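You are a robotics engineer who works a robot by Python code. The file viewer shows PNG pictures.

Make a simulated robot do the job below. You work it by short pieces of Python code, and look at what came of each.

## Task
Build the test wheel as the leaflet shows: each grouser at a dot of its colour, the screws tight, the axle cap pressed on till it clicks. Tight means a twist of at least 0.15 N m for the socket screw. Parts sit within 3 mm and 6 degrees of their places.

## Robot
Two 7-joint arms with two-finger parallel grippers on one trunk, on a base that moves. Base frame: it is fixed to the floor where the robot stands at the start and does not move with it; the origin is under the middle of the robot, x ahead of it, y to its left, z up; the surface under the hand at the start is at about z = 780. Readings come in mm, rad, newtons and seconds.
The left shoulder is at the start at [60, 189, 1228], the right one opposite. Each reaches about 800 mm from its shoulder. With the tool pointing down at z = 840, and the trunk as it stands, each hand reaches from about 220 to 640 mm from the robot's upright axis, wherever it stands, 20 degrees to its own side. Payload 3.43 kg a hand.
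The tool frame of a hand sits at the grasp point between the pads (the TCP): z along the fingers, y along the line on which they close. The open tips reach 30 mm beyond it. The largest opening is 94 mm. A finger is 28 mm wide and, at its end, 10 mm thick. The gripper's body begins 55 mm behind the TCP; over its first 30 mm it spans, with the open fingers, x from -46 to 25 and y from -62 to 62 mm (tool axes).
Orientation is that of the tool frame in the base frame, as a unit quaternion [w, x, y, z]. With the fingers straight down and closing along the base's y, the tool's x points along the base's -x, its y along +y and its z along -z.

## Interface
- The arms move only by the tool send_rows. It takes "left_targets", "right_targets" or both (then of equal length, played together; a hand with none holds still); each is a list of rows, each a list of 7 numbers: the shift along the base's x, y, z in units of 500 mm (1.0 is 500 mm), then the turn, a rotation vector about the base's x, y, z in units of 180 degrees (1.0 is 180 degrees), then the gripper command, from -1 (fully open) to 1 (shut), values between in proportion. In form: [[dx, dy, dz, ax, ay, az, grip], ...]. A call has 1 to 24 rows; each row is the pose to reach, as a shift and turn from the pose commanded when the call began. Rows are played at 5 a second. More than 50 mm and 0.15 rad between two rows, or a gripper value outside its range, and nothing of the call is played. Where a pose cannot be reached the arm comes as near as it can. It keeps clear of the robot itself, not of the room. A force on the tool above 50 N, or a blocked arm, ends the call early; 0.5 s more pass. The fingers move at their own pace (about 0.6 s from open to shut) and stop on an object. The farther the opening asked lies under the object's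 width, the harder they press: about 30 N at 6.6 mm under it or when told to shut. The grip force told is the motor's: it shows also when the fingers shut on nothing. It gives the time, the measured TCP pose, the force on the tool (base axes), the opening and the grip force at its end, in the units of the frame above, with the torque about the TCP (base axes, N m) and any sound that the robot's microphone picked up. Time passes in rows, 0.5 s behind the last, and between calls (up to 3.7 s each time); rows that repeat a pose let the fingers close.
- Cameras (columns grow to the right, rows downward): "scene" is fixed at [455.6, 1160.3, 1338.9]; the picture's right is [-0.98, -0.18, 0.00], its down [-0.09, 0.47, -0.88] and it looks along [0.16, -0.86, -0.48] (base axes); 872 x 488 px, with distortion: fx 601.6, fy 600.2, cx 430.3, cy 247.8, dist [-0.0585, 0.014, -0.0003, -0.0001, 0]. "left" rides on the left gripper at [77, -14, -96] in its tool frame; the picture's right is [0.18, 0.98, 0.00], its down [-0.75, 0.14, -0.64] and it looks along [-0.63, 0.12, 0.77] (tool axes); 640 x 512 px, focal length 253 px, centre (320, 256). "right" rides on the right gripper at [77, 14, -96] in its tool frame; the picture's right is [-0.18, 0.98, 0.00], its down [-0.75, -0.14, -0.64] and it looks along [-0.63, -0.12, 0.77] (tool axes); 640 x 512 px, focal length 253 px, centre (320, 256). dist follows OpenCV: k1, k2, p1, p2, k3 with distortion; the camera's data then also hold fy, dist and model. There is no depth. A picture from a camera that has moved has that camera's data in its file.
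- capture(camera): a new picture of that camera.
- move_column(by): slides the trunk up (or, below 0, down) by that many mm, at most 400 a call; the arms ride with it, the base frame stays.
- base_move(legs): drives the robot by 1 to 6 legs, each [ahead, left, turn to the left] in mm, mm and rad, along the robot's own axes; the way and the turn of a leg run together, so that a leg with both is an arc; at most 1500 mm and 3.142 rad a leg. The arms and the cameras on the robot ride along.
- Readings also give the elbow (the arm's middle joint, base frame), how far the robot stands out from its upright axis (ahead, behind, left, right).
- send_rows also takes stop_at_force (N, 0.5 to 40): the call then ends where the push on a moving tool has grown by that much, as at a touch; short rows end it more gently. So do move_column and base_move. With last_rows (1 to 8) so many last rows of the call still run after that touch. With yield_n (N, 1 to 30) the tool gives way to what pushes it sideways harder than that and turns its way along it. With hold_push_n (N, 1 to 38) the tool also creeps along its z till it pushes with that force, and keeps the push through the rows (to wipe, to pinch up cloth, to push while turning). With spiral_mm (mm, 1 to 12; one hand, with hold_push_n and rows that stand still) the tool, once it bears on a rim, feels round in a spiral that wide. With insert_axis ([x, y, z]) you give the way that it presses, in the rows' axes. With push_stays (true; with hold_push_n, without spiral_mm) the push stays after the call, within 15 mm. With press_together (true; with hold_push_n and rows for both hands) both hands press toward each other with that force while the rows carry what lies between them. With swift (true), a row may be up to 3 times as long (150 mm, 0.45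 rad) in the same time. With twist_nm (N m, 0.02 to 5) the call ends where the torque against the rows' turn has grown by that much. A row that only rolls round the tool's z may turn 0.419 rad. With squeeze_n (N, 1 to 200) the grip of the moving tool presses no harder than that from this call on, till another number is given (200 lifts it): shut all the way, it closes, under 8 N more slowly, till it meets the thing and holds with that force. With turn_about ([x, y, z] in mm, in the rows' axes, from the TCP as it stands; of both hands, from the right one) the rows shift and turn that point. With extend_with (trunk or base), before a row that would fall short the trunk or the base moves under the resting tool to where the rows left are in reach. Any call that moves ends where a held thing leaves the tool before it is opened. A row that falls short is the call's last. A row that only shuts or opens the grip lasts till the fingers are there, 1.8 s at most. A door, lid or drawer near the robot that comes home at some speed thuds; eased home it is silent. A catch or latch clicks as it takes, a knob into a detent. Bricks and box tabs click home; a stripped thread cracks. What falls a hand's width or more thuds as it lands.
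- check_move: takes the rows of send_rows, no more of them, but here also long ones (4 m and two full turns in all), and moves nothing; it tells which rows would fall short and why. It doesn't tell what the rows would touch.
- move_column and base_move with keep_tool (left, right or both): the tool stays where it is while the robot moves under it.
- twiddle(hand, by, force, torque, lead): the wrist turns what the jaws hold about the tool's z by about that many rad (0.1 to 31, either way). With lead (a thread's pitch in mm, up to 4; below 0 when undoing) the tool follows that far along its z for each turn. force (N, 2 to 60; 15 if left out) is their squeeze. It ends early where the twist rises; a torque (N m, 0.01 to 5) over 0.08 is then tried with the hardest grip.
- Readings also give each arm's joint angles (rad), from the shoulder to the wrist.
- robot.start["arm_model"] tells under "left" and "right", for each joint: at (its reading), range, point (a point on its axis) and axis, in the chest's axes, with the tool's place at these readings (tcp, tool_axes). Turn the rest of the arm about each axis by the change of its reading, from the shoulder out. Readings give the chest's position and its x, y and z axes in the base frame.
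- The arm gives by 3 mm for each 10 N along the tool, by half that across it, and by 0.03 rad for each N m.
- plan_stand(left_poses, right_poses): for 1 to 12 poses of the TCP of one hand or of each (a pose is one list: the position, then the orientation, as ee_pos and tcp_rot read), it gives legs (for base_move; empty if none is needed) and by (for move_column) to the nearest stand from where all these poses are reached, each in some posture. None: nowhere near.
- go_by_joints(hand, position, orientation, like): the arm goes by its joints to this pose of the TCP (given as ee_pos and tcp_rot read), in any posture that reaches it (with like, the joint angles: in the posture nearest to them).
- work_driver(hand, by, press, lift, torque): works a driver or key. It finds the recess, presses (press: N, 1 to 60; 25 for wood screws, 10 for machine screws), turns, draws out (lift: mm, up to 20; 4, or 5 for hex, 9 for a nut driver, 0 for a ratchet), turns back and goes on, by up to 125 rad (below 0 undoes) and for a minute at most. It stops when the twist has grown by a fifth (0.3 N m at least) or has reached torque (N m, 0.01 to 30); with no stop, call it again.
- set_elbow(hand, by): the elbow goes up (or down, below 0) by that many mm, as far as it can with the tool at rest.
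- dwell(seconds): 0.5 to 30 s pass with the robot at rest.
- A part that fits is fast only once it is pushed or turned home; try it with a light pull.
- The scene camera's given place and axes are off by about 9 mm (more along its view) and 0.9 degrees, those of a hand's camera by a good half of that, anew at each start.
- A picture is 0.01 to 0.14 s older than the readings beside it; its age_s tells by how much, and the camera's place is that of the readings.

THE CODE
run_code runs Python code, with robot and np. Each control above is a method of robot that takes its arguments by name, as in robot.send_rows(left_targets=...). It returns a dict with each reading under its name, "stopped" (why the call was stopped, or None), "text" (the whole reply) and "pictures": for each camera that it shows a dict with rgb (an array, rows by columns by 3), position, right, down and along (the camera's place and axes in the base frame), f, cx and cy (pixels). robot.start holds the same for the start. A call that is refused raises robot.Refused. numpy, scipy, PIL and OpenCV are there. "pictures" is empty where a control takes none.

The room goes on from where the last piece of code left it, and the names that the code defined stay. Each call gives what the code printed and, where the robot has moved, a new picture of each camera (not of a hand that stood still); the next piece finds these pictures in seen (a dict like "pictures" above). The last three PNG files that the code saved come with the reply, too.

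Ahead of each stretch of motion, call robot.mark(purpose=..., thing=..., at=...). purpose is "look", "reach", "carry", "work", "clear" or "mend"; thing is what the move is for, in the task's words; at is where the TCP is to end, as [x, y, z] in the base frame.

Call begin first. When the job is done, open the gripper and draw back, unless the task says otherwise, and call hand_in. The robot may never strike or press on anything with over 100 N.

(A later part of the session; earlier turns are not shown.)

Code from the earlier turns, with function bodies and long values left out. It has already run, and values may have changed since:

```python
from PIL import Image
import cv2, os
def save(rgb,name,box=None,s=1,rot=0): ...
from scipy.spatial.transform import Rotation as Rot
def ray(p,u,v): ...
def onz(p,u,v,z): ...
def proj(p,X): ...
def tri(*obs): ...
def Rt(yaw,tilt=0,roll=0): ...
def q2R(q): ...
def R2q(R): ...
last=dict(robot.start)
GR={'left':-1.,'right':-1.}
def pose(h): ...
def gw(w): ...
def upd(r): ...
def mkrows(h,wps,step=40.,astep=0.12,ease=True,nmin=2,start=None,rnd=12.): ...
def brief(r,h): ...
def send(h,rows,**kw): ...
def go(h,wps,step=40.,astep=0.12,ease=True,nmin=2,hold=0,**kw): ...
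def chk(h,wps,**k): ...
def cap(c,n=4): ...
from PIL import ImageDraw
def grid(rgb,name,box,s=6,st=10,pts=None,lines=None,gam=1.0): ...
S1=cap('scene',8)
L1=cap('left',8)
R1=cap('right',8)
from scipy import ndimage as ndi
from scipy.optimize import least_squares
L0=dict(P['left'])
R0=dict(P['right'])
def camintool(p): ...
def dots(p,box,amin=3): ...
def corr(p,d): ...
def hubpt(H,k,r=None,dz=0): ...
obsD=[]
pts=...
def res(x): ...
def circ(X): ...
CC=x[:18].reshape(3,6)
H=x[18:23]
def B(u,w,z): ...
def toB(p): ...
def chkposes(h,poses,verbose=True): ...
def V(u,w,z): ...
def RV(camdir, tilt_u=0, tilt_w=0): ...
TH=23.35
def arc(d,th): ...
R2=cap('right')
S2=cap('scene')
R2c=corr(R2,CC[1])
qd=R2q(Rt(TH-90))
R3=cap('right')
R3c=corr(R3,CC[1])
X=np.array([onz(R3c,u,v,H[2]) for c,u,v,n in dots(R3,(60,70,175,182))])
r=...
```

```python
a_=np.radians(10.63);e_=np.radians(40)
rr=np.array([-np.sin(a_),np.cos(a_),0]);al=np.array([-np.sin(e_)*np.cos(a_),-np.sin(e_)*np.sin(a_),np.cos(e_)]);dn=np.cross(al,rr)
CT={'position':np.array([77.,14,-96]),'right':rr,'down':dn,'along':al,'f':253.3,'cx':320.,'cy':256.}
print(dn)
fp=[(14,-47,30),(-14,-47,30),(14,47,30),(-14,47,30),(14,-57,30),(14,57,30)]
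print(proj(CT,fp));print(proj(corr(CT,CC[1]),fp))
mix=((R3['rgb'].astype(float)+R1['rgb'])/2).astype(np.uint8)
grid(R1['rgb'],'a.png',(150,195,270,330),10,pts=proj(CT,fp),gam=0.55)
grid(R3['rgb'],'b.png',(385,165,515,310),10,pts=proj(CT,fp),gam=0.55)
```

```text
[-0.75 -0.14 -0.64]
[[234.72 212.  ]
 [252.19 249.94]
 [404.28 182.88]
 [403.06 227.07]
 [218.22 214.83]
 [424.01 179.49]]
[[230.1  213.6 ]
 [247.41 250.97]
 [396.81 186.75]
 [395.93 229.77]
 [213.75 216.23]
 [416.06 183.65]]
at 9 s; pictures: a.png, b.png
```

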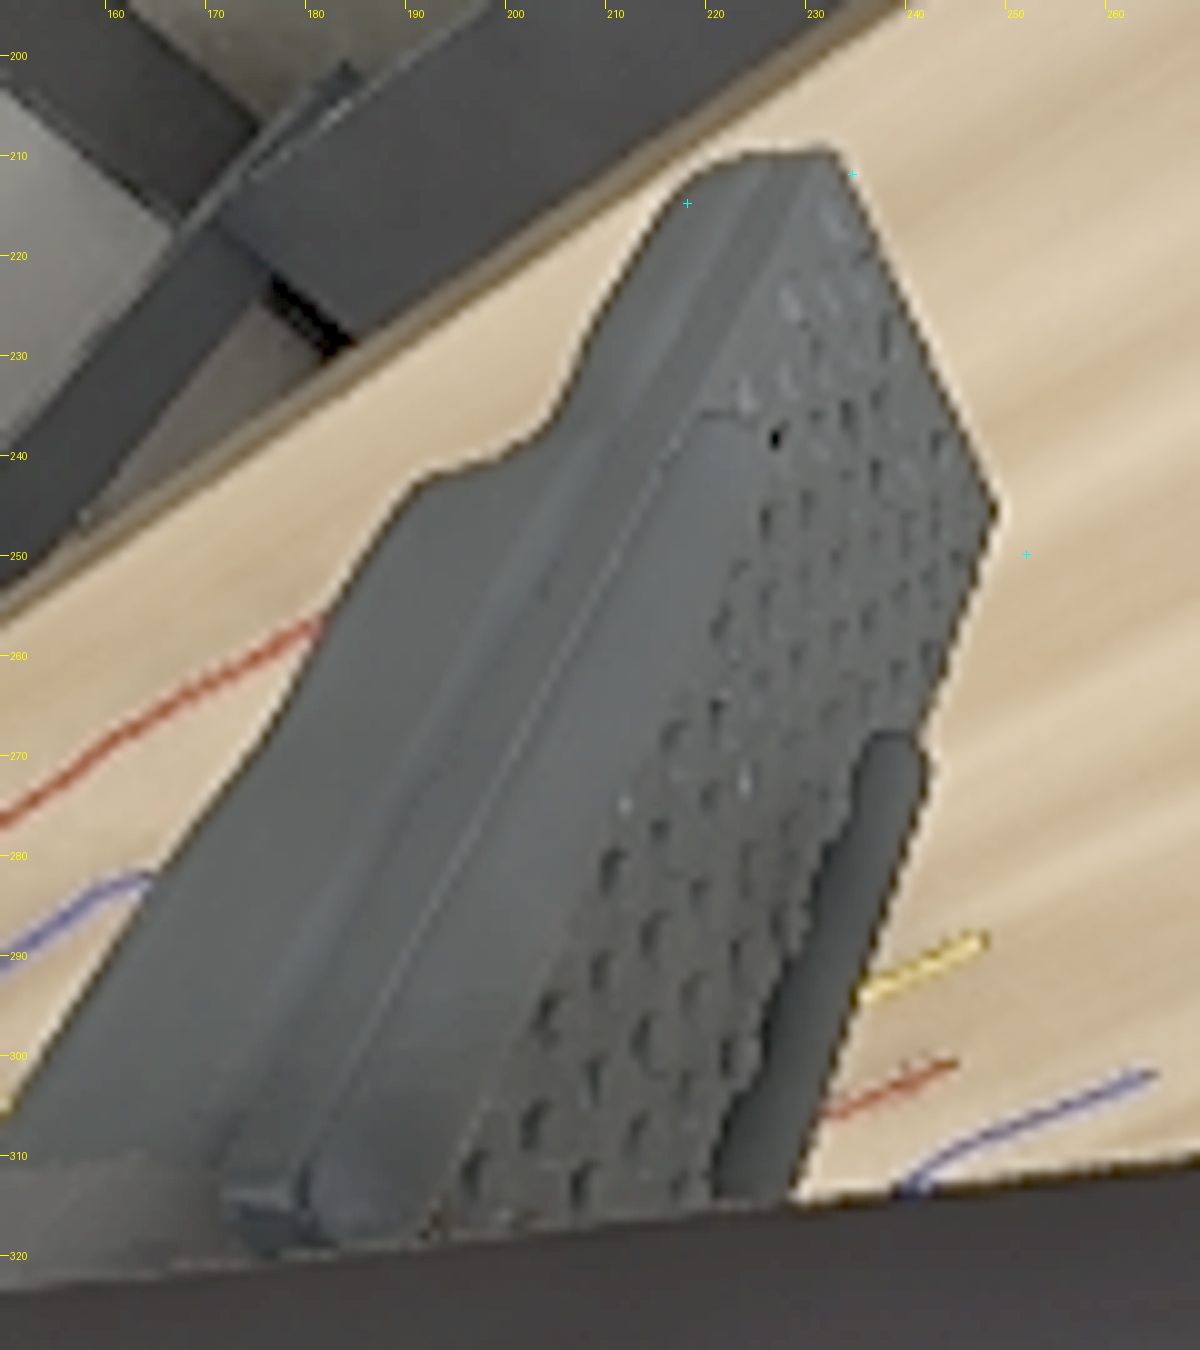

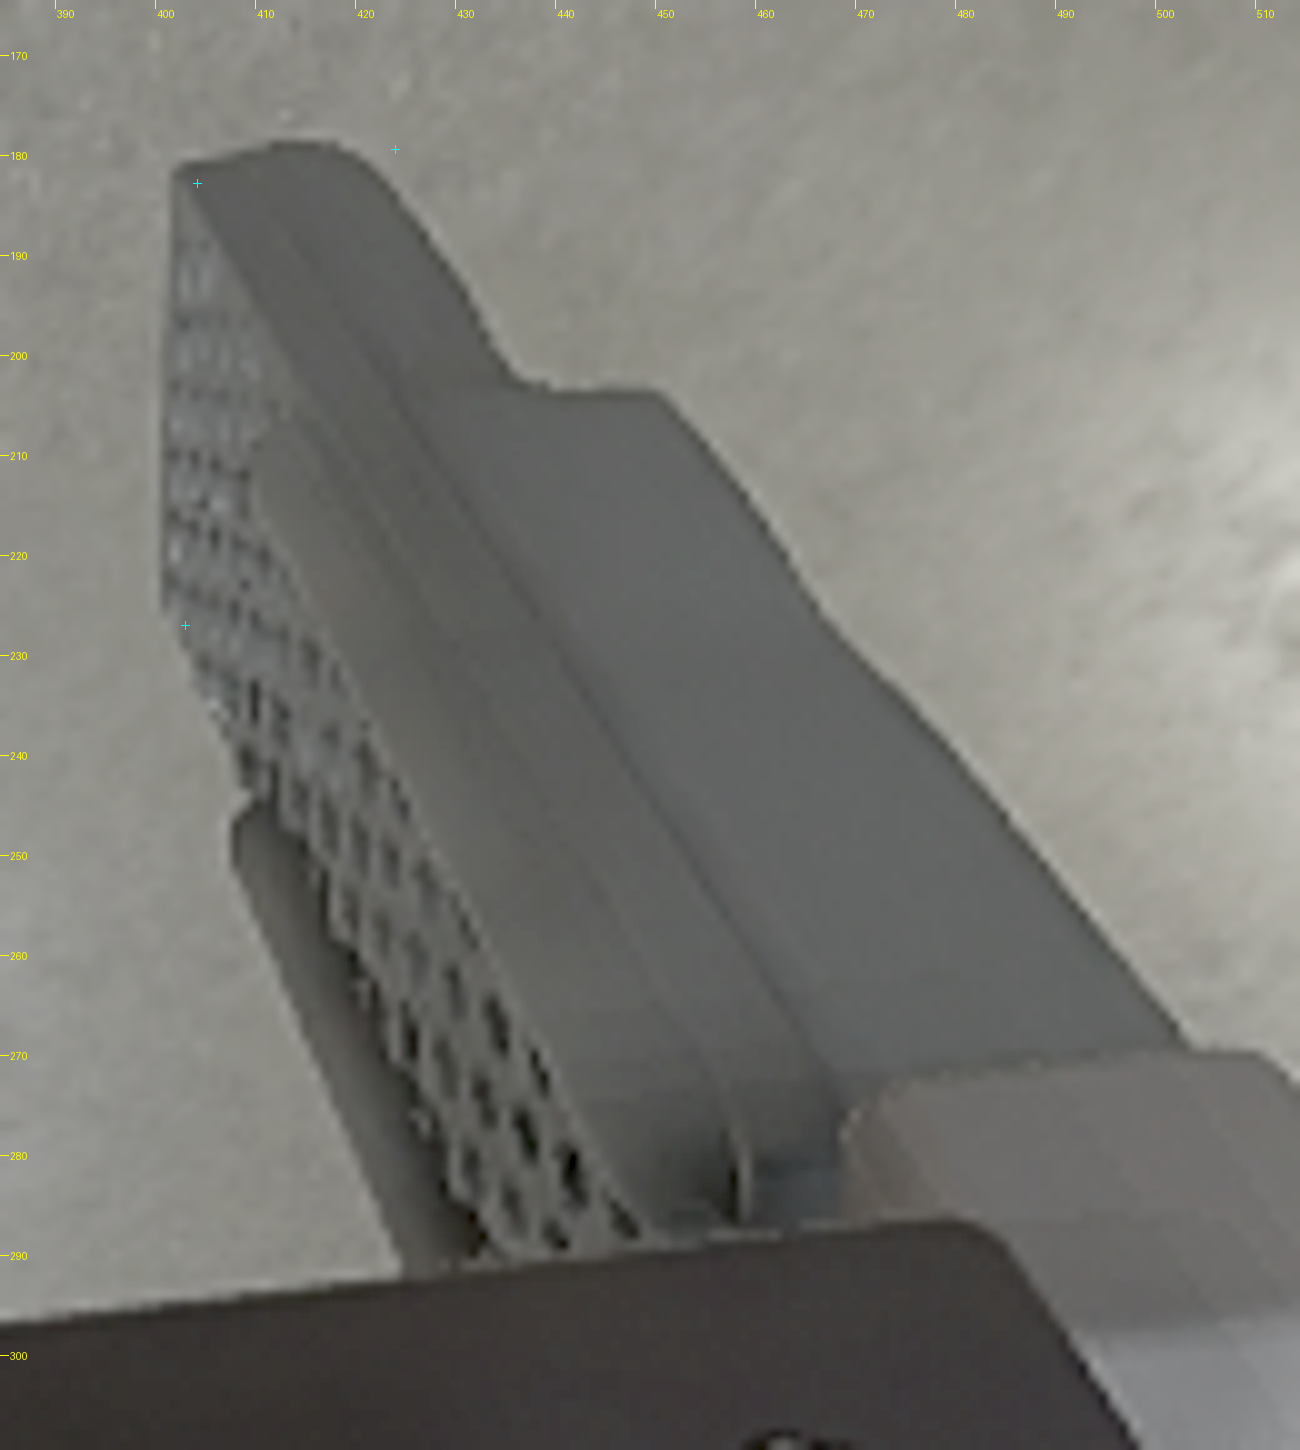

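```python
MN=np.stack([rr,dn,al],1);PN=np.array([77.,14,-96])
def camM(p):
    M=np.stack([p['right'],p['down'],p['along']],1);u,_,vt=np.linalg.svd(M);return u@vt
def tool_from_cam(p):
    R=camM(p)@MN.T;return np.array(p['position'])-R@PN,R
def RB(camdir,tu=0,tw=0):
    "tool down, tool x (camera side) toward bench direction camdir; tu leans the tips to +u, tw to +w"
    return Rot.from_euler('z',TH,degrees=True).as_matrix()@Rot.from_euler('y',-tu,degrees=True).as_matrix()@Rot.from_euler('x',tw,degrees=True).as_matrix()@Rt(camdir-180)
def descR(R):
    Rb=Rot.from_euler('z',-TH,degrees=True).as_matrix()@R
    return np.array([np.degrees(np.arctan2(Rb[1,0],Rb[0,0]))%360,np.degrees(np.arcsin(Rb[0,2])),np.degrees(np.arcsin(Rb[1,2]))])
pc,Rc=tool_from_cam(R3);print(toB(pc),descR(Rc),toB(pose('right')[0]),descR(pose('right')[1]))
CMD=[(pc*2+pose('right')[0])/3,Rt(113.24)]
LOG=[];PICS=[]
def play(rows,quiet=False,**kw):
    p0,R0_=CMD
    r=upd(robot.send_rows(right_targets=rows,**kw));GR['right']=rows[-1][6]
    CMD[0]=p0+np.array(rows[-1][:3])*500;CMD[1]=Rot.from_rotvec(np.array(rows[-1][3:6])*np.pi).as_matrix()@R0_
    rep(r);return r
def rep(r):
    p,R=pose('right');pc,Rc=tool_from_cam(r['pictures']['right']) if 'right' in r['pictures'] else (p,R)
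    LOG.append((r['time_s'],CMD[0].copy(),CMD[1].copy(),p,R,pc,Rc))
    print('t',r['time_s'],'cmd',toB(CMD[0]),descR(CMD[1]),'| read',toB(p),descR(R),'| cam',toB(pc),descR(Rc))
    print('   F',toB(r['right_wrist_force']),'T',toB(r['right_ft_torque']),'w',r['right_width'],'gf',r['right_grasp_force'],'q',r['right_joint angles'],'chest z',r['chest position'][2],'stopped',r['stopped'])
    ex=[l for l in r['text'].split('\n') if not l.startswith(('time_s','left_','right_','trunk travel','robot x','stands out','chest ','right joints allow'))]
    if ex: print('  >>',' | '.join(ex))
def rowsto(wps,**k): return mkrows('right',wps,start=(CMD[0],CMD[1]),**k)
def mv(wps,step=40.,astep=0.13,ease=True,nmin=2,hold=0,check=True,**kw):
    rows=rowsto(wps,step=step,astep=astep,ease=ease,nmin=nmin);rows+=[rows[-1]]*hold
    assert len(rows)<=24,len(rows)
    if check:
        t=robot.check_move(right_targets=rows)['text']
        assert t.startswith('every row'),t
    return play(rows,**kw)
def snap(n=4):
    p=cap('right',n);p['cmd']=(CMD[0].copy(),CMD[1].copy());p['t']=last['time_s'];PICS.append(p);return p
robot.mark(purpose="reach",thing="axle",at=B(620,-136,877).tolist())
r=mv([(B(520,-125,1010),RB(270),gw(70)),(B(618,-137,935),RB(270),gw(52))])
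A1=snap();grid(A1['rgb'],'a.png',(0,0,640,330),2.8,st=20,gam=0.8)
```

```text
[ 199.76  -36.82 1112.35] [269.88  -0.1   -0.09] [ 202.29  -36.79 1111.5 ] [269.91  -0.1   -0.06]
t 13.1 cmd [ 618. -137.  935.] [270.   0.   0.] | read [ 617.77 -136.31  934.8 ] [270.22  -0.19  -0.13] | cam [ 617.77 -136.31  934.8 ] [270.22  -0.19  -0.13]
   F [-0.43 -0.25  0.3 ] T [-0.02  0.01 -0.01] w 52.4 gf 0.0 q [1.011, 0.616, 0.501, 1.785, 0.005, 0.244, -1.019] chest z 1228.2 stopped None
at 13 s; pictures: scene, right, a.png
```

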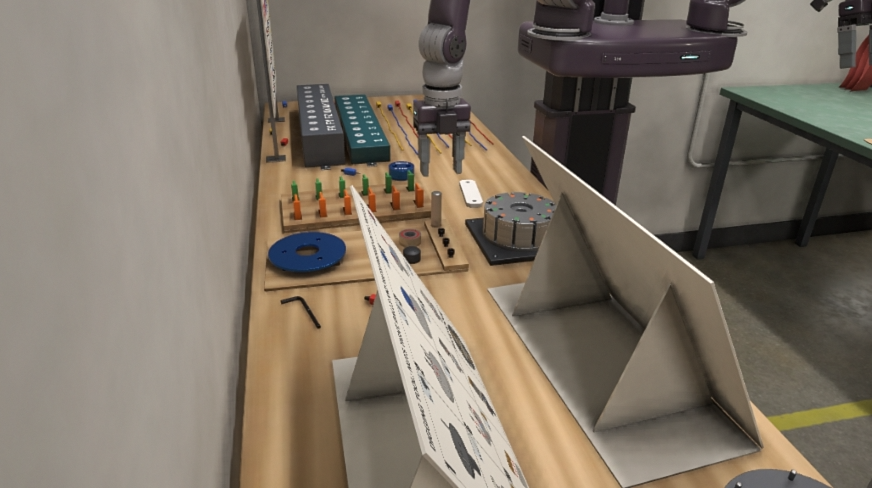

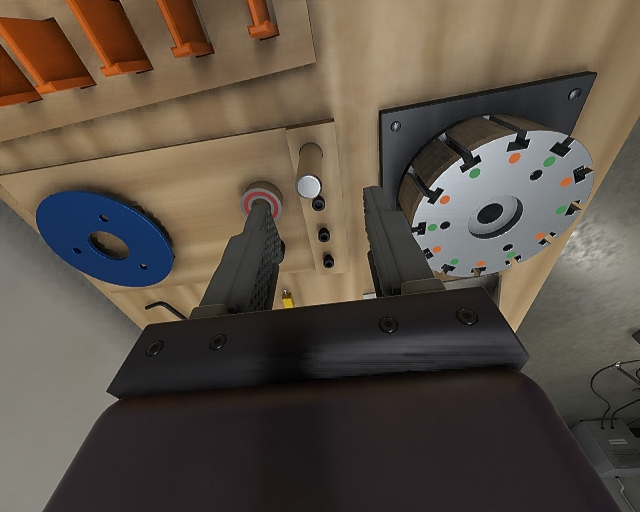

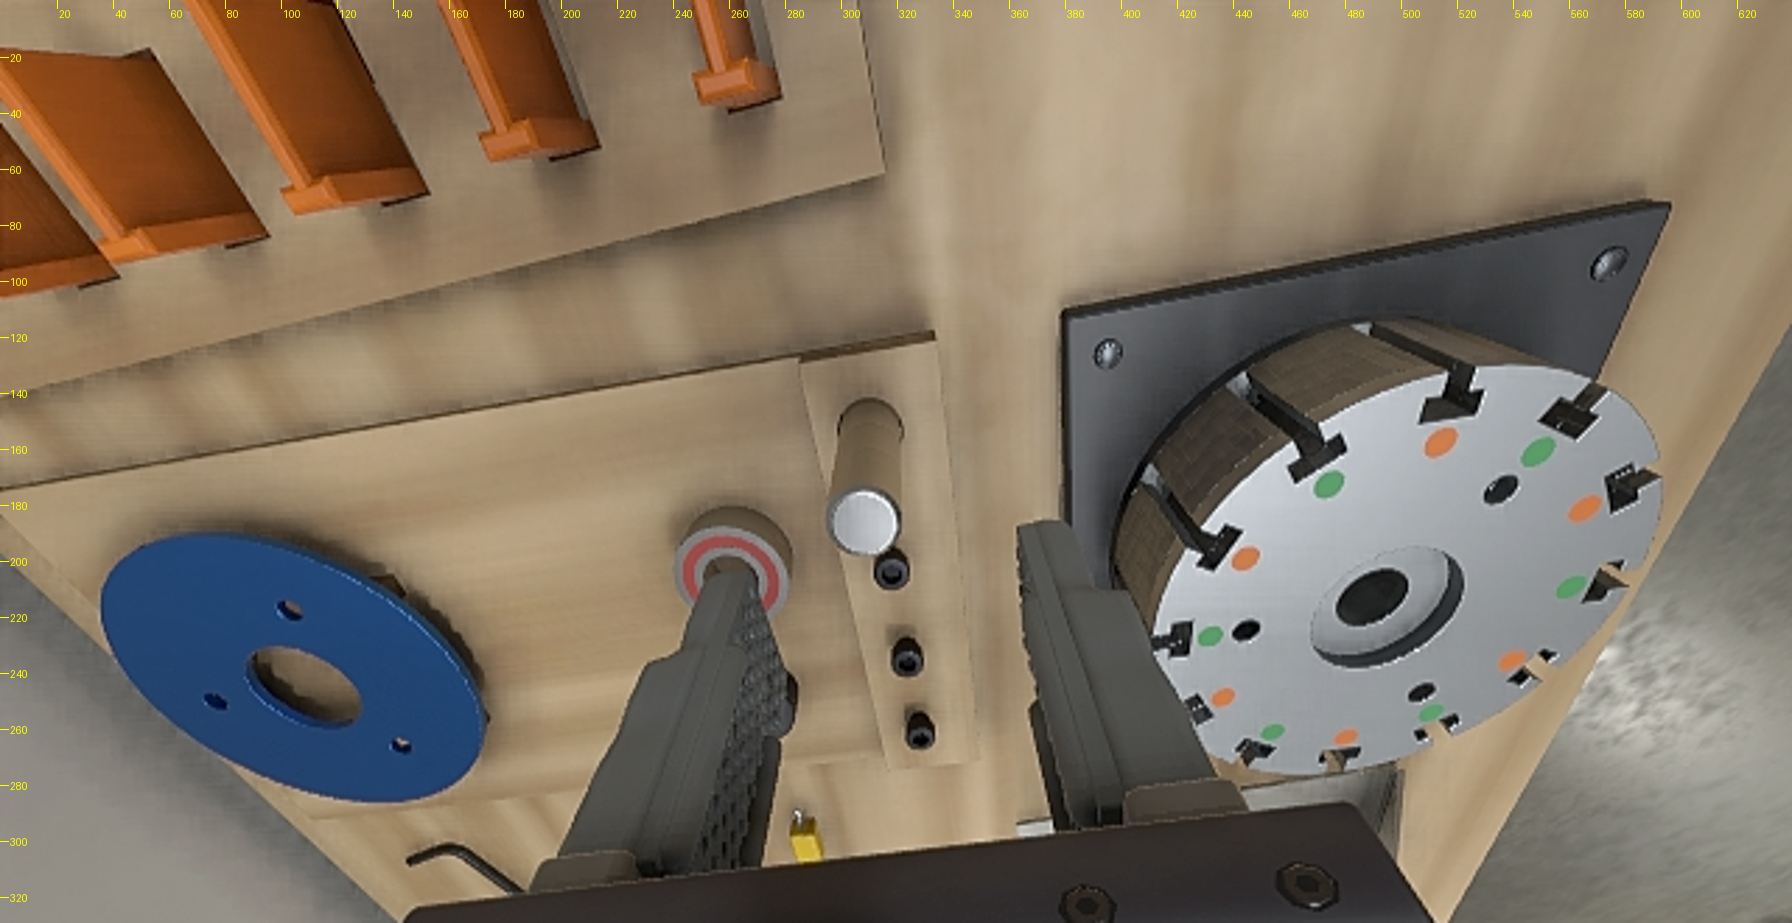

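```python
grid(A1['rgb'],'a.png',(230,120,400,280),9,st=10,gam=0.8)
grid(A1['rgb'],'b.png',(395,105,605,285),8,st=10,gam=0.8)
grid(A1['rgb'],'c.png',(25,175,195,300),9,st=10,gam=0.7)
pc,Rc=tool_from_cam(A1);print(toB(pc),descR(Rc))
print(dots(A1,(420,145,580,270),10))
```

```text
[ 617.65 -135.9   936.96] [270.25  -0.12  -0.16]
[('o', np.float64(514.06), np.float64(157.71), 79), ('o', np.float64(565.63), np.float64(181.42), 63), ('o', np.float64(444.36), np.float64(199.3), 53), ('o', np.float64(539.53), np.float64(235.73), 40), ('o', np.float64(436.35), np.float64(248.91), 34), ('o', np.float64(480.25), np.float64(263.18), 29), ('g', np.float64(548.91), np.float64(161.16), 105), ('g', np.float64(474.22), np.float64(172.82), 92), ('g', np.float64(560.64), np.float64(209.4), 74), ('g', np.float64(431.8), np.float64(227.12), 59), ('g', np.float64(510.59), np.float64(254.37), 49), ('g', np.float64(454.08), np.float64(261.29), 46)]
at 13 s; pictures: a.png, b.png, c.png
```

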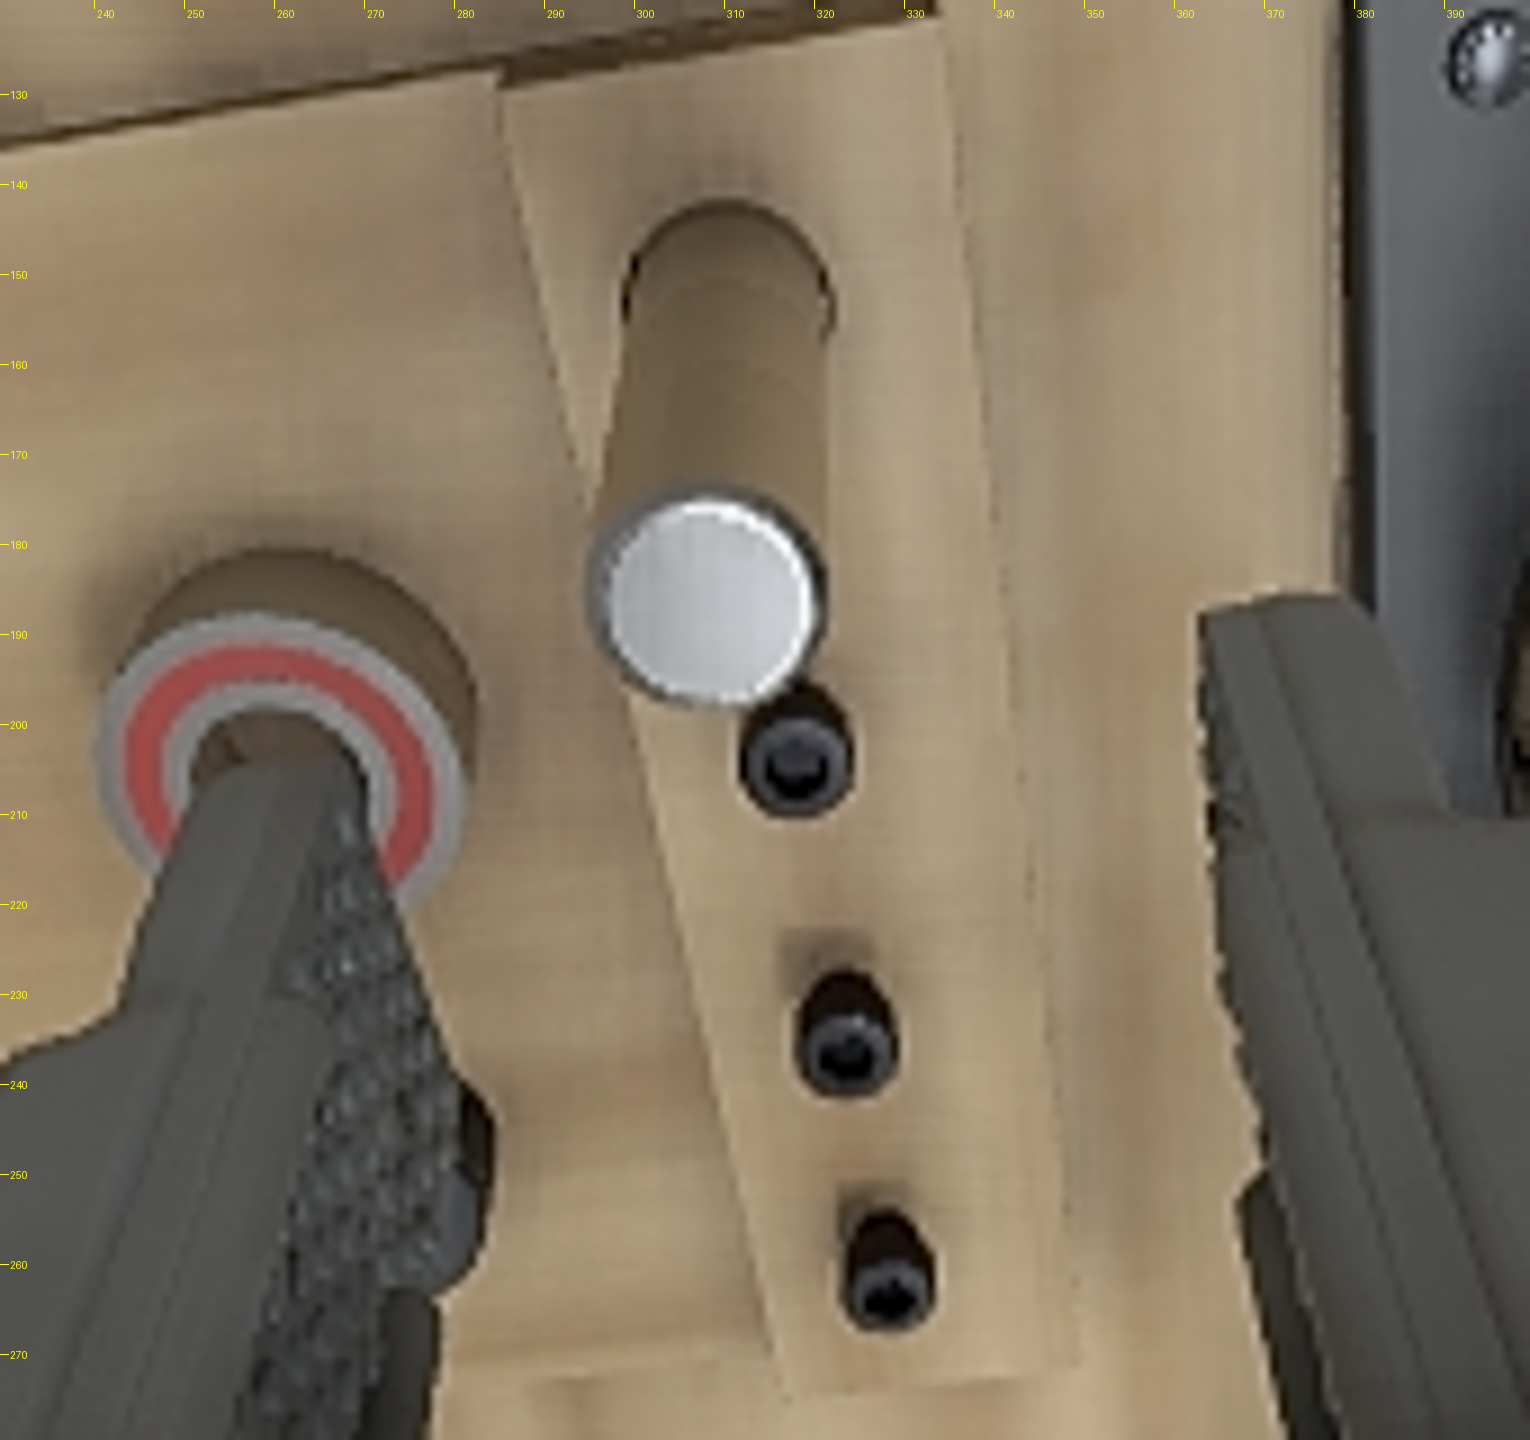

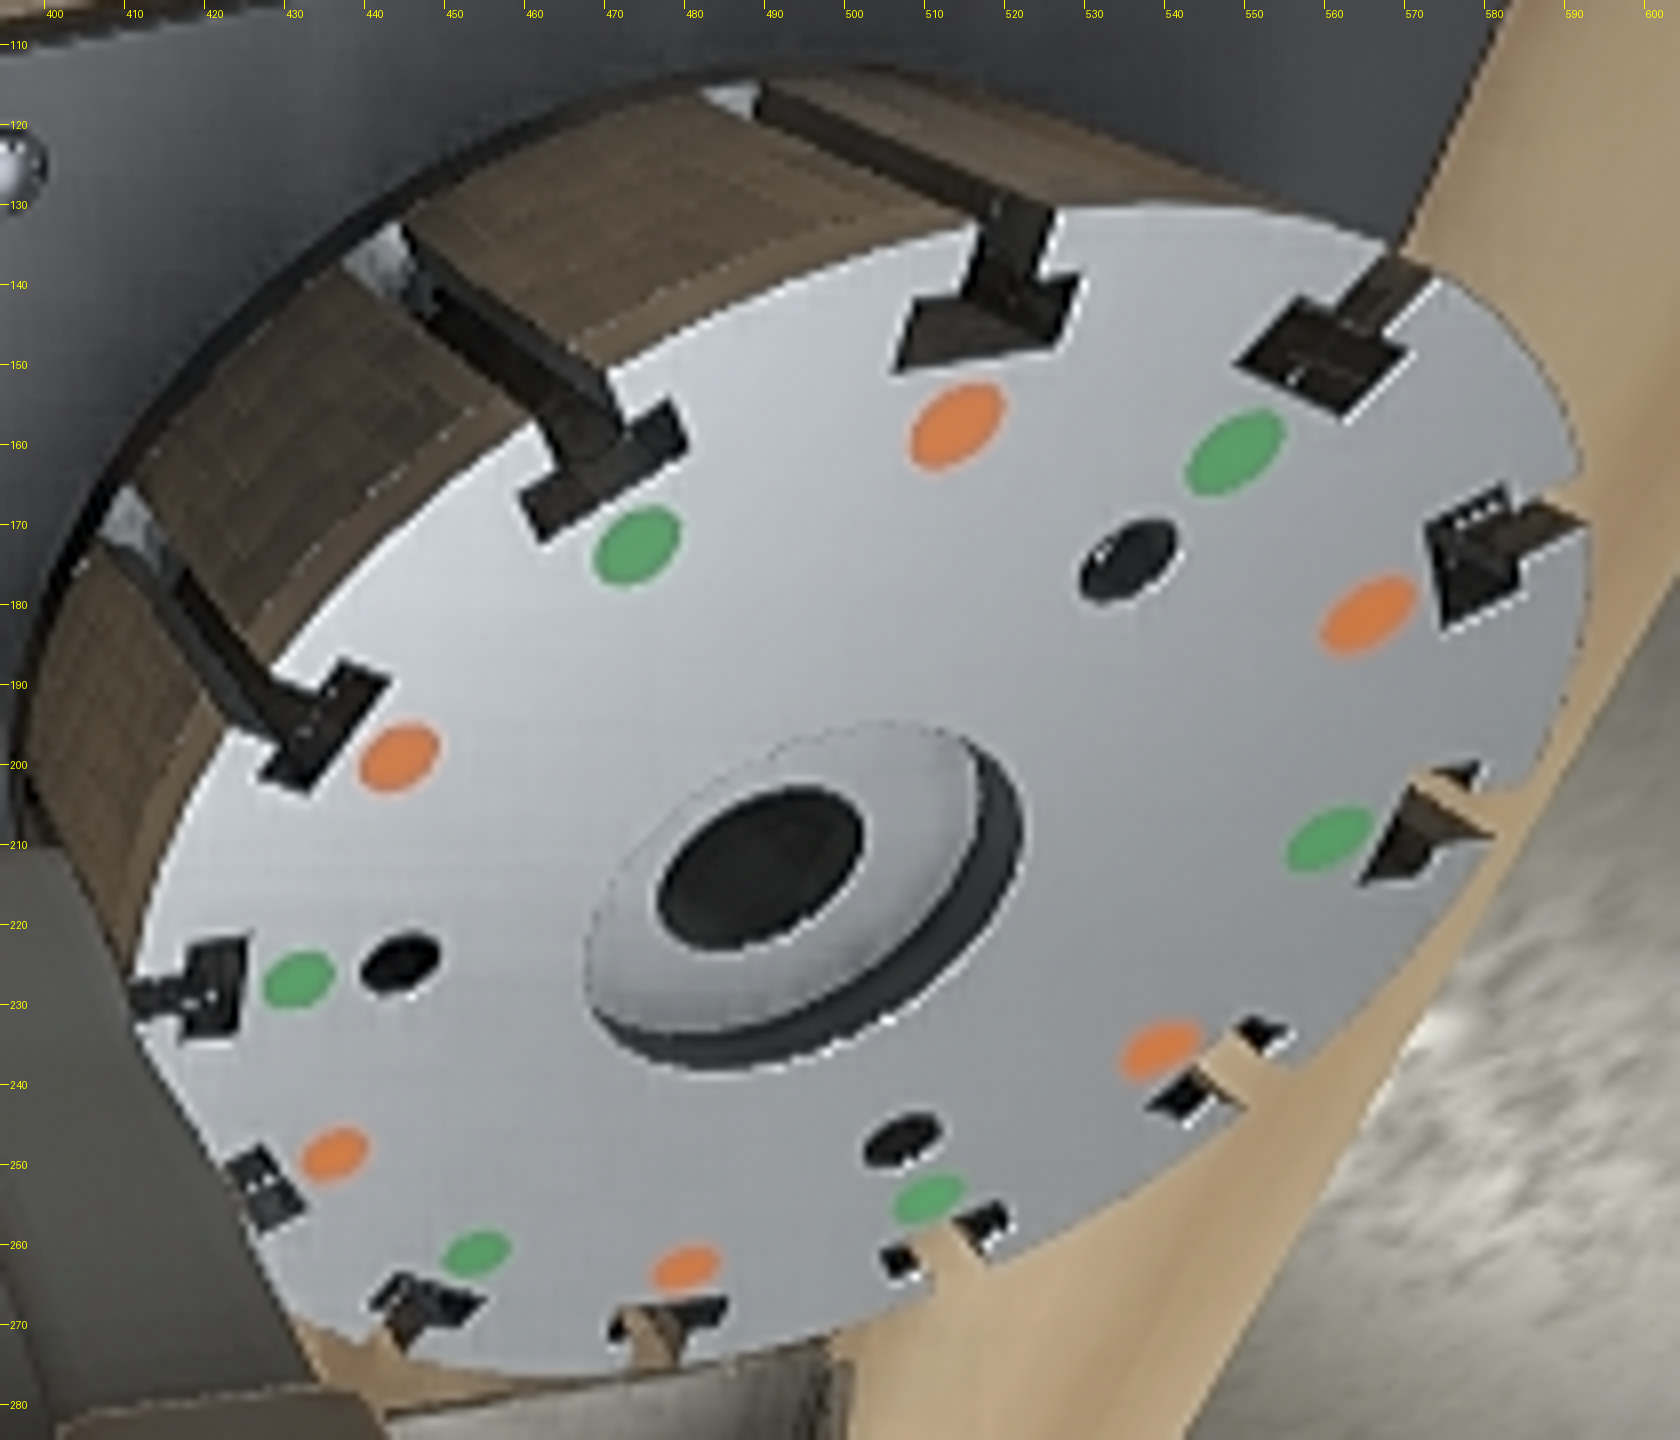

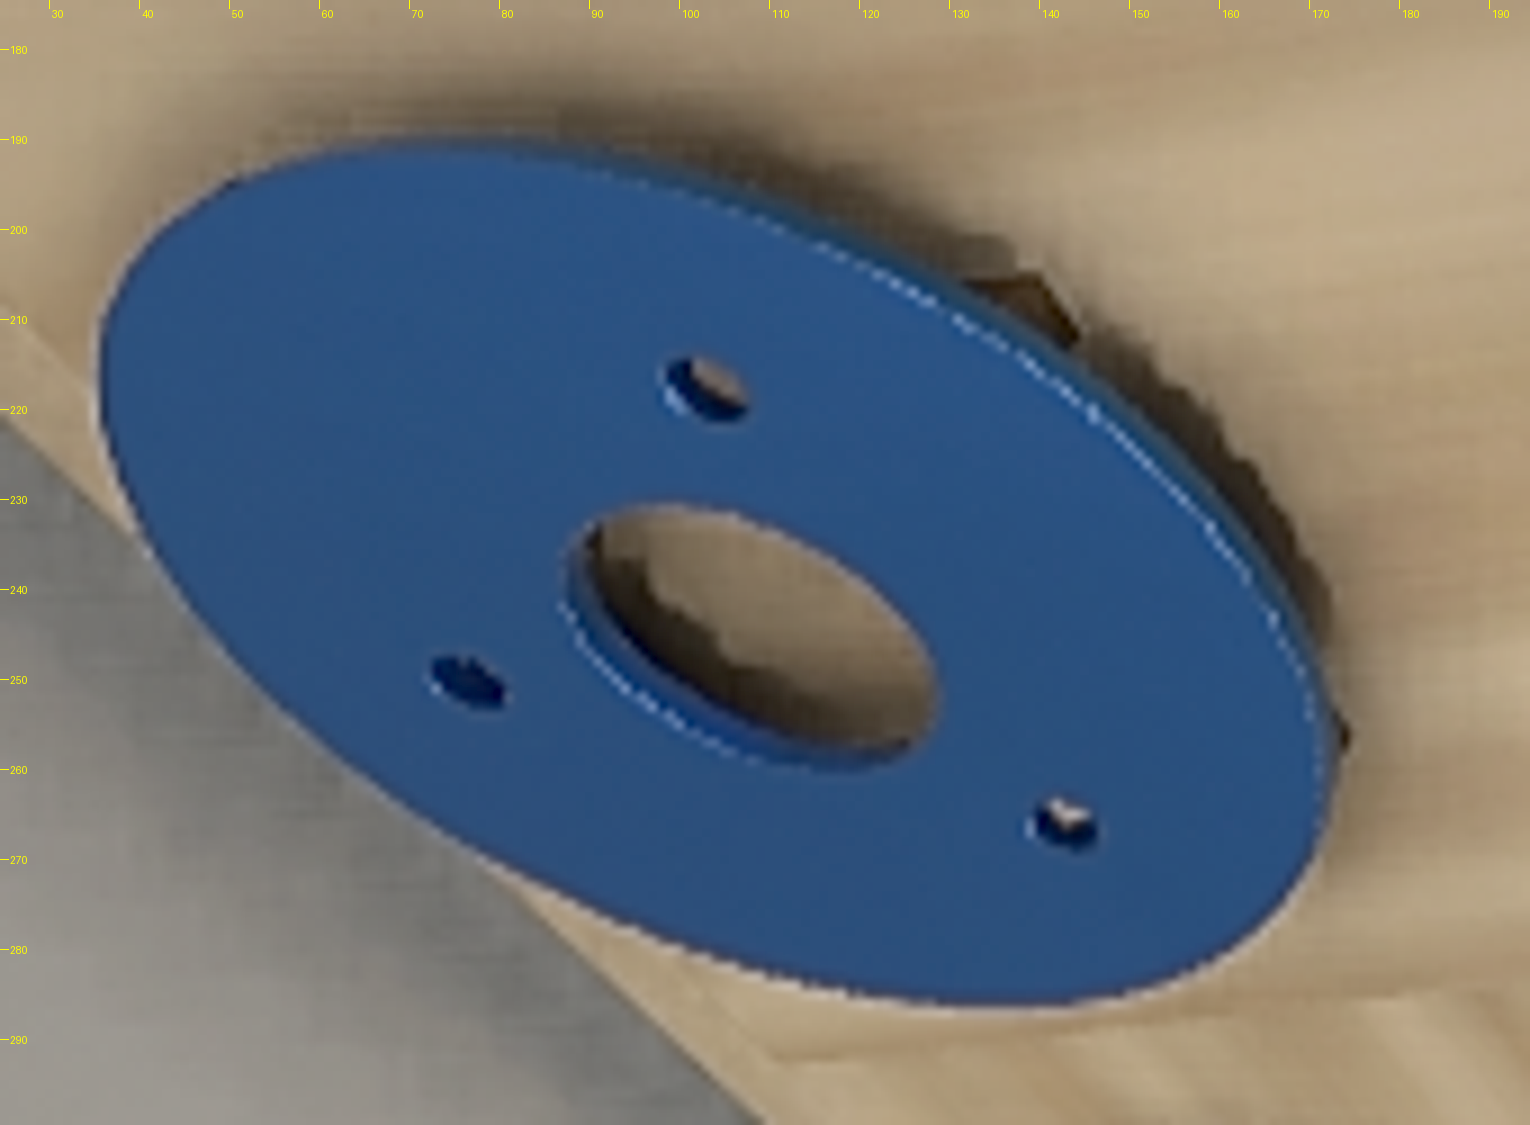

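```python
for p in (L0,L1,R0,R1,R2,R3,A1): p['cx']=319.5;p['cy']=255.5
CT['cx']=319.5;CT['cy']=255.5
MNL=np.diag([1,-1,1.])@MN@np.diag([-1,1,1.]);PNL=np.array([77.,-14,-96])
def tools(p):
    M_,P_=(MN,PN) if p['hand']=='right' else (MNL,PNL)
    R=camM(p)@M_.T;return np.array(p['position'])-R@P_,R
def meanR(Rs,w=None): return Rot.from_matrix(np.array(Rs)).mean(w).as_matrix()
def tool_prior(p):
    pc,Rc=tools(p);Ps=[pc,p['tp']];Rs=[Rc,p['tR']]
    return np.mean(Ps,0),meanR(Rs)
def mkcam(tp,tR,mount,hand='right',f=253.3):
    M_,P_=(MN,PN) if hand=='right' else (MNL,PNL)
    M=tR@M_@Rot.from_rotvec(mount[3:6]).as_matrix()
    return {'position':tp+tR@(P_+M_@mount[:3]),'right':M[:,0],'down':M[:,1],'along':M[:,2],'f':f,'cx':319.5,'cy':255.5}
def match_dots(p,cam,H,tol=6,ks=range(12)):
    pr=proj(cam,hubpt(H,np.arange(12)));out=[]
    a=p['rgb'].astype(float);r,g,b=a[...,0],a[...,1],a[...,2]
    for k in ks:
        u,v=pr[k]
        if not(6<u<634 and 6<v<330): continue
        ang=np.linspace(0,2*np.pi,24);c=hubpt(H,k);ring=proj(cam,c+3.0*np.c_[np.cos(ang),np.sin(ang),0*ang]);area=cv2.contourArea(ring.astype(np.float32))
        sc=(g-(r+b)/2) if k%2==0 else (r-b)*((r-g)>0.45*(r-b))
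        rad=int(np.abs(ring-pr[k]).max()+tol+3);u0,v0=max(0,int(u)-rad),max(0,int(v)-rad)
        s_=sc[v0:int(v)+rad+1,u0:int(u)+rad+1];th=22 if k%2==0 else 55
        lab,n=ndi.label(s_>th);best=None
        for i in range(1,n+1):
            m=lab==i
            if m[0].any() or m[-1].any() or m[:,0].any() or m[:,-1].any(): continue
            top=np.percentile(s_[m],70);w=np.clip((s_-0.2*top)/(0.6*top),0,1)*ndi.binary_dilation(m)
            vv,uu=ndi.center_of_mass(w);d=np.hypot(uu+u0-u,vv+v0-v)
            if d<tol and 0.78<w.sum()/area<1.35 and (best is None or d<best[0]): best=(d,uu+u0,vv+v0,w.sum()/area)
        if best: out.append((k,best[1],best[2]))
    return out
VIEWS={'L0':L0,'L1':L1,'R1':R1,'R2':R2,'R3':R3,'A1':A1}
for n,p in VIEWS.items():
    p['dots']=match_dots(p,mkcam(*tool_prior(p),CC[0 if p['hand']=='left' else 1],p['hand']),H,tol=8);print(n,[k for k,_,_ in p['dots']])
FING=[(94,(1,-1),(233.3,209.6)),(94,(-1,-1),(249.4,245.6)),(94,(1,1),(401.7,181.2)),(94,(-1,1),(400.6,225)),(52.4,(1,1),(362.7,187.9))]
pts={k:{('R1' if n=='R' else n):uv for n,uv in d.items()} for k,d in pts.items()}
for k in ('s1','s2','s3','cap','brg','o1','o2','o3','o4','g1','g2','g3','g4','g5','bolt_nl','bolt_fl','bolt_nr'): pts.pop(k)
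pts['axle']['A1']=(308.2,186.4)
pts['s1']={'S':(440.9,229.3),'A1':(318,204.4),'R3':(28.5,131.5)}
pts['s2']={'S':(445.6,239.2),'A1':(323.6,236.8),'R3':(51.5,158.3)}
pts['s3']={'S':(450.4,249.6),'A1':(328.3,263.3),'R3':(71.3,182)}
pts['brg']={'S':(409.6,233.6),'A1':(260.3,205.5)}
pts['ch0']={'S':(283.5,251),'A1':(76.3,250.2)};pts['ch1']={'S':(317.8,239),'A1':(103,217.7)};pts['ch2']={'S':(319.3,258),'A1':(142.7,266)}
SD=[(k,*uv) for n,k,uv in obsD if n=='S']
def BA(VIEWS,pts,H0,verbose=True,sp=0.7,sr=0.0017):
    vn=list(VIEWS);pri={n:tool_prior(VIEWS[n]) for n in vn};pn=list(pts)
    def cams(x):
        C=x[:18].reshape(3,6);E=x[26:26+6*len(vn)].reshape(-1,6);Q={'S':corr(S1,C[2])};T={}
        for i,n in enumerate(vn):
            tp=pri[n][0]+E[i,:3];tR=Rot.from_rotvec(E[i,3:]).as_matrix()@pri[n][1];T[n]=(tp,tR);h=VIEWS[n]['hand']
            Q[n]=mkcam(tp,tR,C[0 if h=='left' else 1],h)
        return C,E,Q,T
    def res(x):
        C,E,Q,T=cams(x);H=x[18:23];fg=x[23:26];X=x[26+6*len(vn):].reshape(-1,3);r=[]
        for n in vn:
            d=np.array(VIEWS[n]['dots'])
            if len(d): r.append(((proj(Q[n],hubpt(H,d[:,0]))-d[:,1:])/0.2).ravel())
        d=np.array(SD);r.append(((proj(Q['S'],hubpt(H,d[:,0]))-d[:,1:])/0.3).ravel())
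        for i,k in enumerate(pn):
            for n,uv in pts[k].items(): r.append((proj(Q[n],X[i])[0]-uv)/0.6)
        ct=mkcam(np.zeros(3),np.eye(3),C[1])
        for w,(sx,sy),uv in FING: r.append((proj(ct,[sx*(14+fg[0]),sy*(w/2+fg[1]),30+fg[2]])[0]-uv)/0.6)
        r.append(fg/np.array([.7,.4,.7]))
        for c,(a,b) in enumerate([(2.5,.005),(2.5,.005),(7,.009)]): r+=[C[c,:3]/a,C[c,3:]/b]
        r+=[(E[:,:3]/sp).ravel(),(E[:,3:]/sr).ravel()]
        return np.concatenate(r)
    x0=np.r_[CC.ravel(),H0,np.zeros(3+6*len(vn))];Q=cams(x0)[2]
    x0=np.r_[x0,np.array([tri(*[(Q[n],*uv) for n,uv in pts[k].items()])[0] for k in pn]).ravel()]
    s=least_squares(res,x0,loss='soft_l1',f_scale=2,x_scale='jac');x=s.x;C,E,Q,T=cams(x)
    cov=np.linalg.inv(s.jac.T@s.jac);sd=np.sqrt(np.diag(cov))
    PT=dict(zip(pn,x[26+6*len(vn):].reshape(-1,3)))
    if verbose:
        print('rms',np.sqrt(np.mean(s.fun**2)),'max',np.abs(s.fun).max());print('mountR',C[1,:3],np.degrees(C[1,3:]),'sd',sd[6:9],np.degrees(sd[9:12]))
        print('hub',toB(x[18:21]),x[21],x[22]-TH,'sd',sd[18:23],'finger',x[23:26])
        for i,n in enumerate(vn): print(' ',n,toB(E[i,:3]),np.degrees(E[i,3:]))
        for k in pn: print(' ',k,toB(PT[k]))
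    return C,x[18:23],Q,T,PT
CC,H,Q,T,PT=BA(VIEWS,pts,H)
```

```text
L0 [2, 4]
L1 []
R1 []
R2 []
R3 []
A1 []
rms 0.39447163123019807 max 1.7748229315902169
mountR [ 0.72  1.24 -0.99] [-0.06  0.17 -0.47] sd [0.55 0.68 1.19] [0.19 0.19 0.12]
hub [473.95 -75.32 847.12] 52.48621886223272 0.004479388541209772 sd [1.06 1.95 2.14 0.31 0.28] finger [-0.37  0.19  0.09]
  L0 [ 0.21 -0.27  0.11] [-0.02 -0.02 -0.01]
  L1 [ 0.11  0.15 -0.09] [0.02 0.01 0.03]
  R1 [-0.02  0.12 -0.05] [0.   0.01 0.02]
  R2 [-0. -0. -0.] [-0. -0. -0.]
  R3 [-0.03  0.14 -0.  ] [0.02 0.01 0.02]
  A1 [-0.22 -0.2   0.08] [-0.   -0.01 -0.  ]
  w1 [ 514.47 -244.68  787.38]
  w2 [ 500.57 -347.31  787.54]
  axle [ 625.15 -136.55  861.88]
  key1 [871.72 132.9  778.39]
  key2 [926.8   53.38 779.52]
  s1 [626.32 -91.46 806.63]
  s2 [627.1  -51.29 806.29]
  s3 [627.93 -11.59 806.09]
  brg [685.61 -97.32 800.56]
  ch0 [919.19 -77.87 800.31]
  ch1 [ 856.37 -112.04  800.12]
  ch2 [857.96 -41.02 799.62]
at 13 s; pictures: none, as the robot has not moved
```

```python
def match_dots(p,cam,H,tol=6,ks=range(12),rd=3.5,dbg=False):
    pr=proj(cam,hubpt(H,np.arange(12)));out=[]
    a=p['rgb'].astype(float);r,g,b=a[...,0],a[...,1],a[...,2]
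    for k in ks:
        u,v=pr[k]
        if not(6<u<634 and 6<v<330): continue
        ang=np.linspace(0,2*np.pi,24);c=hubpt(H,k);ring=proj(cam,c+rd*np.c_[np.cos(ang),np.sin(ang),0*ang]);area=cv2.contourArea(ring.astype(np.float32))
        sc=(g-(r+b)/2) if k%2==0 else (r-g)
        rad=int(np.abs(ring-pr[k]).max()+tol+3);u0,v0=max(0,int(u)-rad),max(0,int(v)-rad)
        s_=sc[v0:int(v)+rad+1,u0:int(u)+rad+1];th=25 if k%2==0 else 48
        lab,n=ndi.label(s_>th);best=None
        for i in range(1,n+1):
            m=lab==i
            if m[0].any() or m[-1].any() or m[:,0].any() or m[:,-1].any(): continue
            top=np.percentile(s_[m],70);w=np.clip((s_-0.2*top)/(0.6*top),0,1)*ndi.binary_dilation(m)
            vv,uu=ndi.center_of_mass(w);d=np.hypot(uu+u0-u,vv+v0-v)
            if dbg: print(k,round(d,2),round(w.sum()/area,2))
            if d<tol and 0.85<w.sum()/area<1.3 and (best is None or d<best[0]): best=(d,uu+u0,vv+v0,w.sum()/area)
        if best:
            poly=cv2.moments(ring.astype(np.float32));bias=np.array([poly['m10'],poly['m01']])/poly['m00']-pr[k]
            out.append((k,best[1]-bias[0],best[2]-bias[1]))
    return out
match_dots(A1,Q['A1'],H,dbg=True)
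for n,p in VIEWS.items():
    p['dots']=match_dots(p,Q[n],H,tol=8);print(n,[k for k,_,_ in p['dots']])
CC,H,Q,T,PT=BA(VIEWS,pts,H)
```

```text
0 2.19 1.18
1 2.07 1.22
2 2.22 1.24
3 2.79 1.21
4 3.26 1.24
5 4.08 1.25
6 4.56 1.24
7 4.93 1.21
8 4.88 1.18
9 4.26 1.16
10 3.4 1.14
11 2.54 1.14
L0 [0, 2, 3, 4, 5, 6, 8]
L1 []
R1 [4, 5, 6, 7]
R2 [3, 5, 7, 8, 9]
R3 [0, 5, 6, 7, 8, 9, 10, 11]
A1 [0, 1, 2, 3, 4, 5, 6, 7, 8, 9, 10, 11]
rms 0.41588776863279353 max 2.30483111597956
mountR [ 0.27  1.15 -1.92] [-0.14  0.32 -0.4 ] sd [0.31 0.53 1.03] [0.1  0.09 0.09]
hub [475.76 -73.97 848.69] 52.04235639409353 -0.23524149898860358 sd [0.5  0.61 1.23 0.1  0.11] finger [-0.27  0.41  0.08]
  L0 [ 0.3  -0.24  0.07] [-0.02 -0.03 -0.05]
  L1 [ 0.1   0.13 -0.08] [0.02 0.01 0.03]
  R1 [-0.37  0.31 -0.18] [-0.01  0.04  0.04]
  R2 [-0.14 -0.1  -0.32] [-0.01  0.04 -0.02]
  R3 [ 0.02 -0.23  0.16] [ 0.02 -0.06  0.01]
  A1 [0.12 0.13 0.44] [0.02 0.05 0.01]
  w1 [ 515.09 -243.76  788.2 ]
  w2 [ 500.85 -346.36  788.2 ]
  axle [ 625.34 -136.36  862.54]
  key1 [870.66 134.   781.55]
  key2 [925.23  54.78 782.54]
  s1 [626.21 -91.32 807.43]
  s2 [626.98 -51.15 807.23]
  s3 [627.8  -11.48 807.18]
  brg [685.46 -97.19 801.74]
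  ch0 [917.69 -77.99 801.62]
  ch1 [ 855.29 -112.02  801.4 ]
  ch2 [856.91 -41.19 801.  ]
at 13 s; pictures: none, as the robot has not moved
```

```python
for n,p in VIEWS.items():
    p['dots']=match_dots(p,Q[n],H,tol=5,rd=3.9);print(n,[k for k,_,_ in p['dots']])
CC,H,Q,T,PT=BA(VIEWS,pts,H)
def rect(p,cam,c,half,z,s=8,name=None,st=10,gam=0.8,lines=None,ang=0):
    "top view at height z; bench u to the right, w up; c in bench coords; ticks relative to c"
    n=int(2*half*s);g=(np.arange(n)+.5)/s-half;U,W=np.meshgrid(g,-g);ca,sa=np.cos(np.radians(ang)),np.sin(np.radians(ang))
    U,W=c[0]+ca*U-sa*W,c[1]+sa*U+ca*W;X=B(U.ravel(),W.ravel(),np.full(n*n,z)).T
    uv=proj(cam,X).reshape(n,n,2).astype(np.float32);im=cv2.remap(p['rgb'],uv[...,0],uv[...,1],cv2.INTER_CUBIC)
    im=Image.fromarray((255*(im/255.)**gam).astype(np.uint8));d=ImageDraw.Draw(im)
    for t in range(-int(half//st)*st,int(half)+1,st):
        x=(t+half)*s;d.line([(x,0),(x,8)],fill=(255,255,0));d.text((x+2,8),str(t),fill=(255,255,0))
        y=(half-t)*s;d.line([(0,y),(8,y)],fill=(255,255,0));d.text((10,y-5),str(t),fill=(255,255,0))
    for l in (lines or []): d.line([((a+half)*s,(half-b)*s) for a,b in l],fill=(0,255,255))
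    if name: im.save(name)
    return im
def ring(r,c=(0,0)): return [(c[0]+r*np.cos(t),c[1]+r*np.sin(t)) for t in np.linspace(0,2*np.pi,90)]
hb=toB(H[:3])
rect(A1,Q['A1'],hb,78,H[2],10,'a.png',lines=[ring(70),ring(21),ring(40)],ang=H[4]-TH)
def fitcirc(cam,uvs,z):
    c,r,e=circ([toB(onz(cam,u,v,z)) for u,v in uvs]);return c,round(r,2),round(e,2)
f8=lambda L:[(395+x/8-.5,105+y/8-.5) for x,y in L]
bore=f8([(657,912),(680,850),(740,800),(805,786),(852,802),(865,840),(835,895),(780,936),(720,951),(672,938)])
for dz in (5,6,7,8,9,10): print(dz,fitcirc(Q['A1'],bore,H[2]-dz))
print('recess',fitcirc(Q['A1'],f8([(585,975),(620,880),(760,755),(890,720),(980,742),(1023,825),(990,925),(870,1025),(720,1072),(615,1040)]),H[2]))
f9=lambda L:[(230+x/9-.5,120+y/9-.5) for x,y in L]
for z in (858,860,862,864): print('axle',z,fitcirc(Q['A1'],f9([(587,595),(620,515),(705,483),(790,510),(828,595),(790,680),(705,711),(620,680)]),z))
for z in (790,792,794): print('axle hole',z,fitcirc(Q['A1'],f9([(621,305),(648,235),(725,200),(802,232),(835,305),(828,340)]),z))
print('brg',fitcirc(Q['A1'],f9([(94,750),(130,660),(255,612),(380,650),(465,770),(450,860),(130,845)]),PT['brg'][2]),fitcirc(Q['A1'],f9([(190,770),(212,725),(270,707),(335,728),(368,785)]),PT['brg'][2]))
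print('screw',fitcirc(Q['A1'],f9([(739,762),(757,722),(797,708),(838,725),(854,762),(838,803),(797,819),(755,802)]),PT['s1'][2]))
```

```text
L0 [0, 1, 3, 5, 6, 7, 8, 9, 10, 11]
L1 [2, 4, 6]
R1 [0, 1, 2, 3, 4, 5, 6, 7]
R2 [0, 1, 2, 3, 4, 5, 6, 7, 8, 9, 10, 11]
R3 [0, 1, 2, 3, 4, 5, 6, 7, 8, 9, 10, 11]
A1 [0, 1, 2, 3, 4, 5, 6, 7, 8, 9, 10, 11]
rms 0.39427960449996935 max 2.219068378436454
mountR [ 0.29  1.15 -2.1 ] [-0.16  0.31 -0.4 ] sd [0.29 0.52 1.01] [0.09 0.09 0.09]
hub [475.75 -74.02 848.98] 52.021921918935554 -0.23568973233510704 sd [0.49 0.6  1.18 0.09 0.1 ] finger [-0.26  0.44  0.04]
  L0 [ 0.43 -0.45 -0.01] [-0.02 -0.04 -0.03]
  L1 [-0.06  0.32 -0.06] [0.02 0.02 0.01]
  R1 [-0.39  0.31 -0.1 ] [-0.    0.03  0.03]
  R2 [-0.09 -0.12 -0.37] [ 0.    0.03 -0.02]
  R3 [ 0.1  -0.23  0.14] [ 0.01 -0.06  0.02]
  A1 [0.06 0.15 0.48] [0.02 0.05 0.01]
  w1 [ 515.05 -243.85  788.54]
  w2 [ 500.8  -346.46  788.55]
  axle [ 625.2  -136.45  862.79]
  key1 [870.57 133.75 781.94]
  key2 [925.11  54.54 782.94]
  s1 [626.14 -91.38 807.75]
  s2 [626.92 -51.23 807.55]
  s3 [627.75 -11.57 807.5 ]
  brg [685.36 -97.27 802.08]
  ch0 [917.5  -78.12 801.97]
  ch1 [ 855.11 -112.12  801.75]
  ch2 [856.76 -41.32 801.36]
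5 (array([478.11, -76.59]), np.float64(10.25), np.float64(0.15))
6 (array([477.45, -75.88]), np.float64(10.31), np.float64(0.15))
7 (array([476.79, -75.16]), np.float64(10.36), np.float64(0.15))
8 (array([476.13, -74.45]), np.float64(10.41), np.float64(0.15))
9 (array([475.47, -73.73]), np.float64(10.47), np.float64(0.15))
10 (array([474.81, -73.01]), np.float64(10.52), np.float64(0.15))
recess (array([475.97, -74.66]), np.float64(21.45), np.float64(0.28))
axle 858 (array([ 625.93, -134.37]), np.float64(10.04), np.float64(0.19))
axle 860 (array([ 625.69, -135.26]), np.float64(9.93), np.float64(0.19))
axle 862 (array([ 625.44, -136.15]), np.float64(9.81), np.float64(0.18))
axle 864 (array([ 625.19, -137.05]), np.float64(9.7), np.float64(0.18))
axle hole 790 (array([ 625.75, -135.29]), np.float64(11.12), np.float64(0.1))
axle hole 792 (array([ 625.57, -135.93]), np.float64(11.03), np.float64(0.1))
axle hole 794 (array([ 625.39, -136.56]), np.float64(10.94), np.float64(0.1))
brg (array([685.17, -96.21]), np.float64(20.94), np.float64(0.15)) (array([685.6 , -95.68]), np.float64(10.17), np.float64(0.12))
screw (array([626.21, -91.27]), np.float64(6.68), np.float64(0.18))
at 13 s; pictures: a.png
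```

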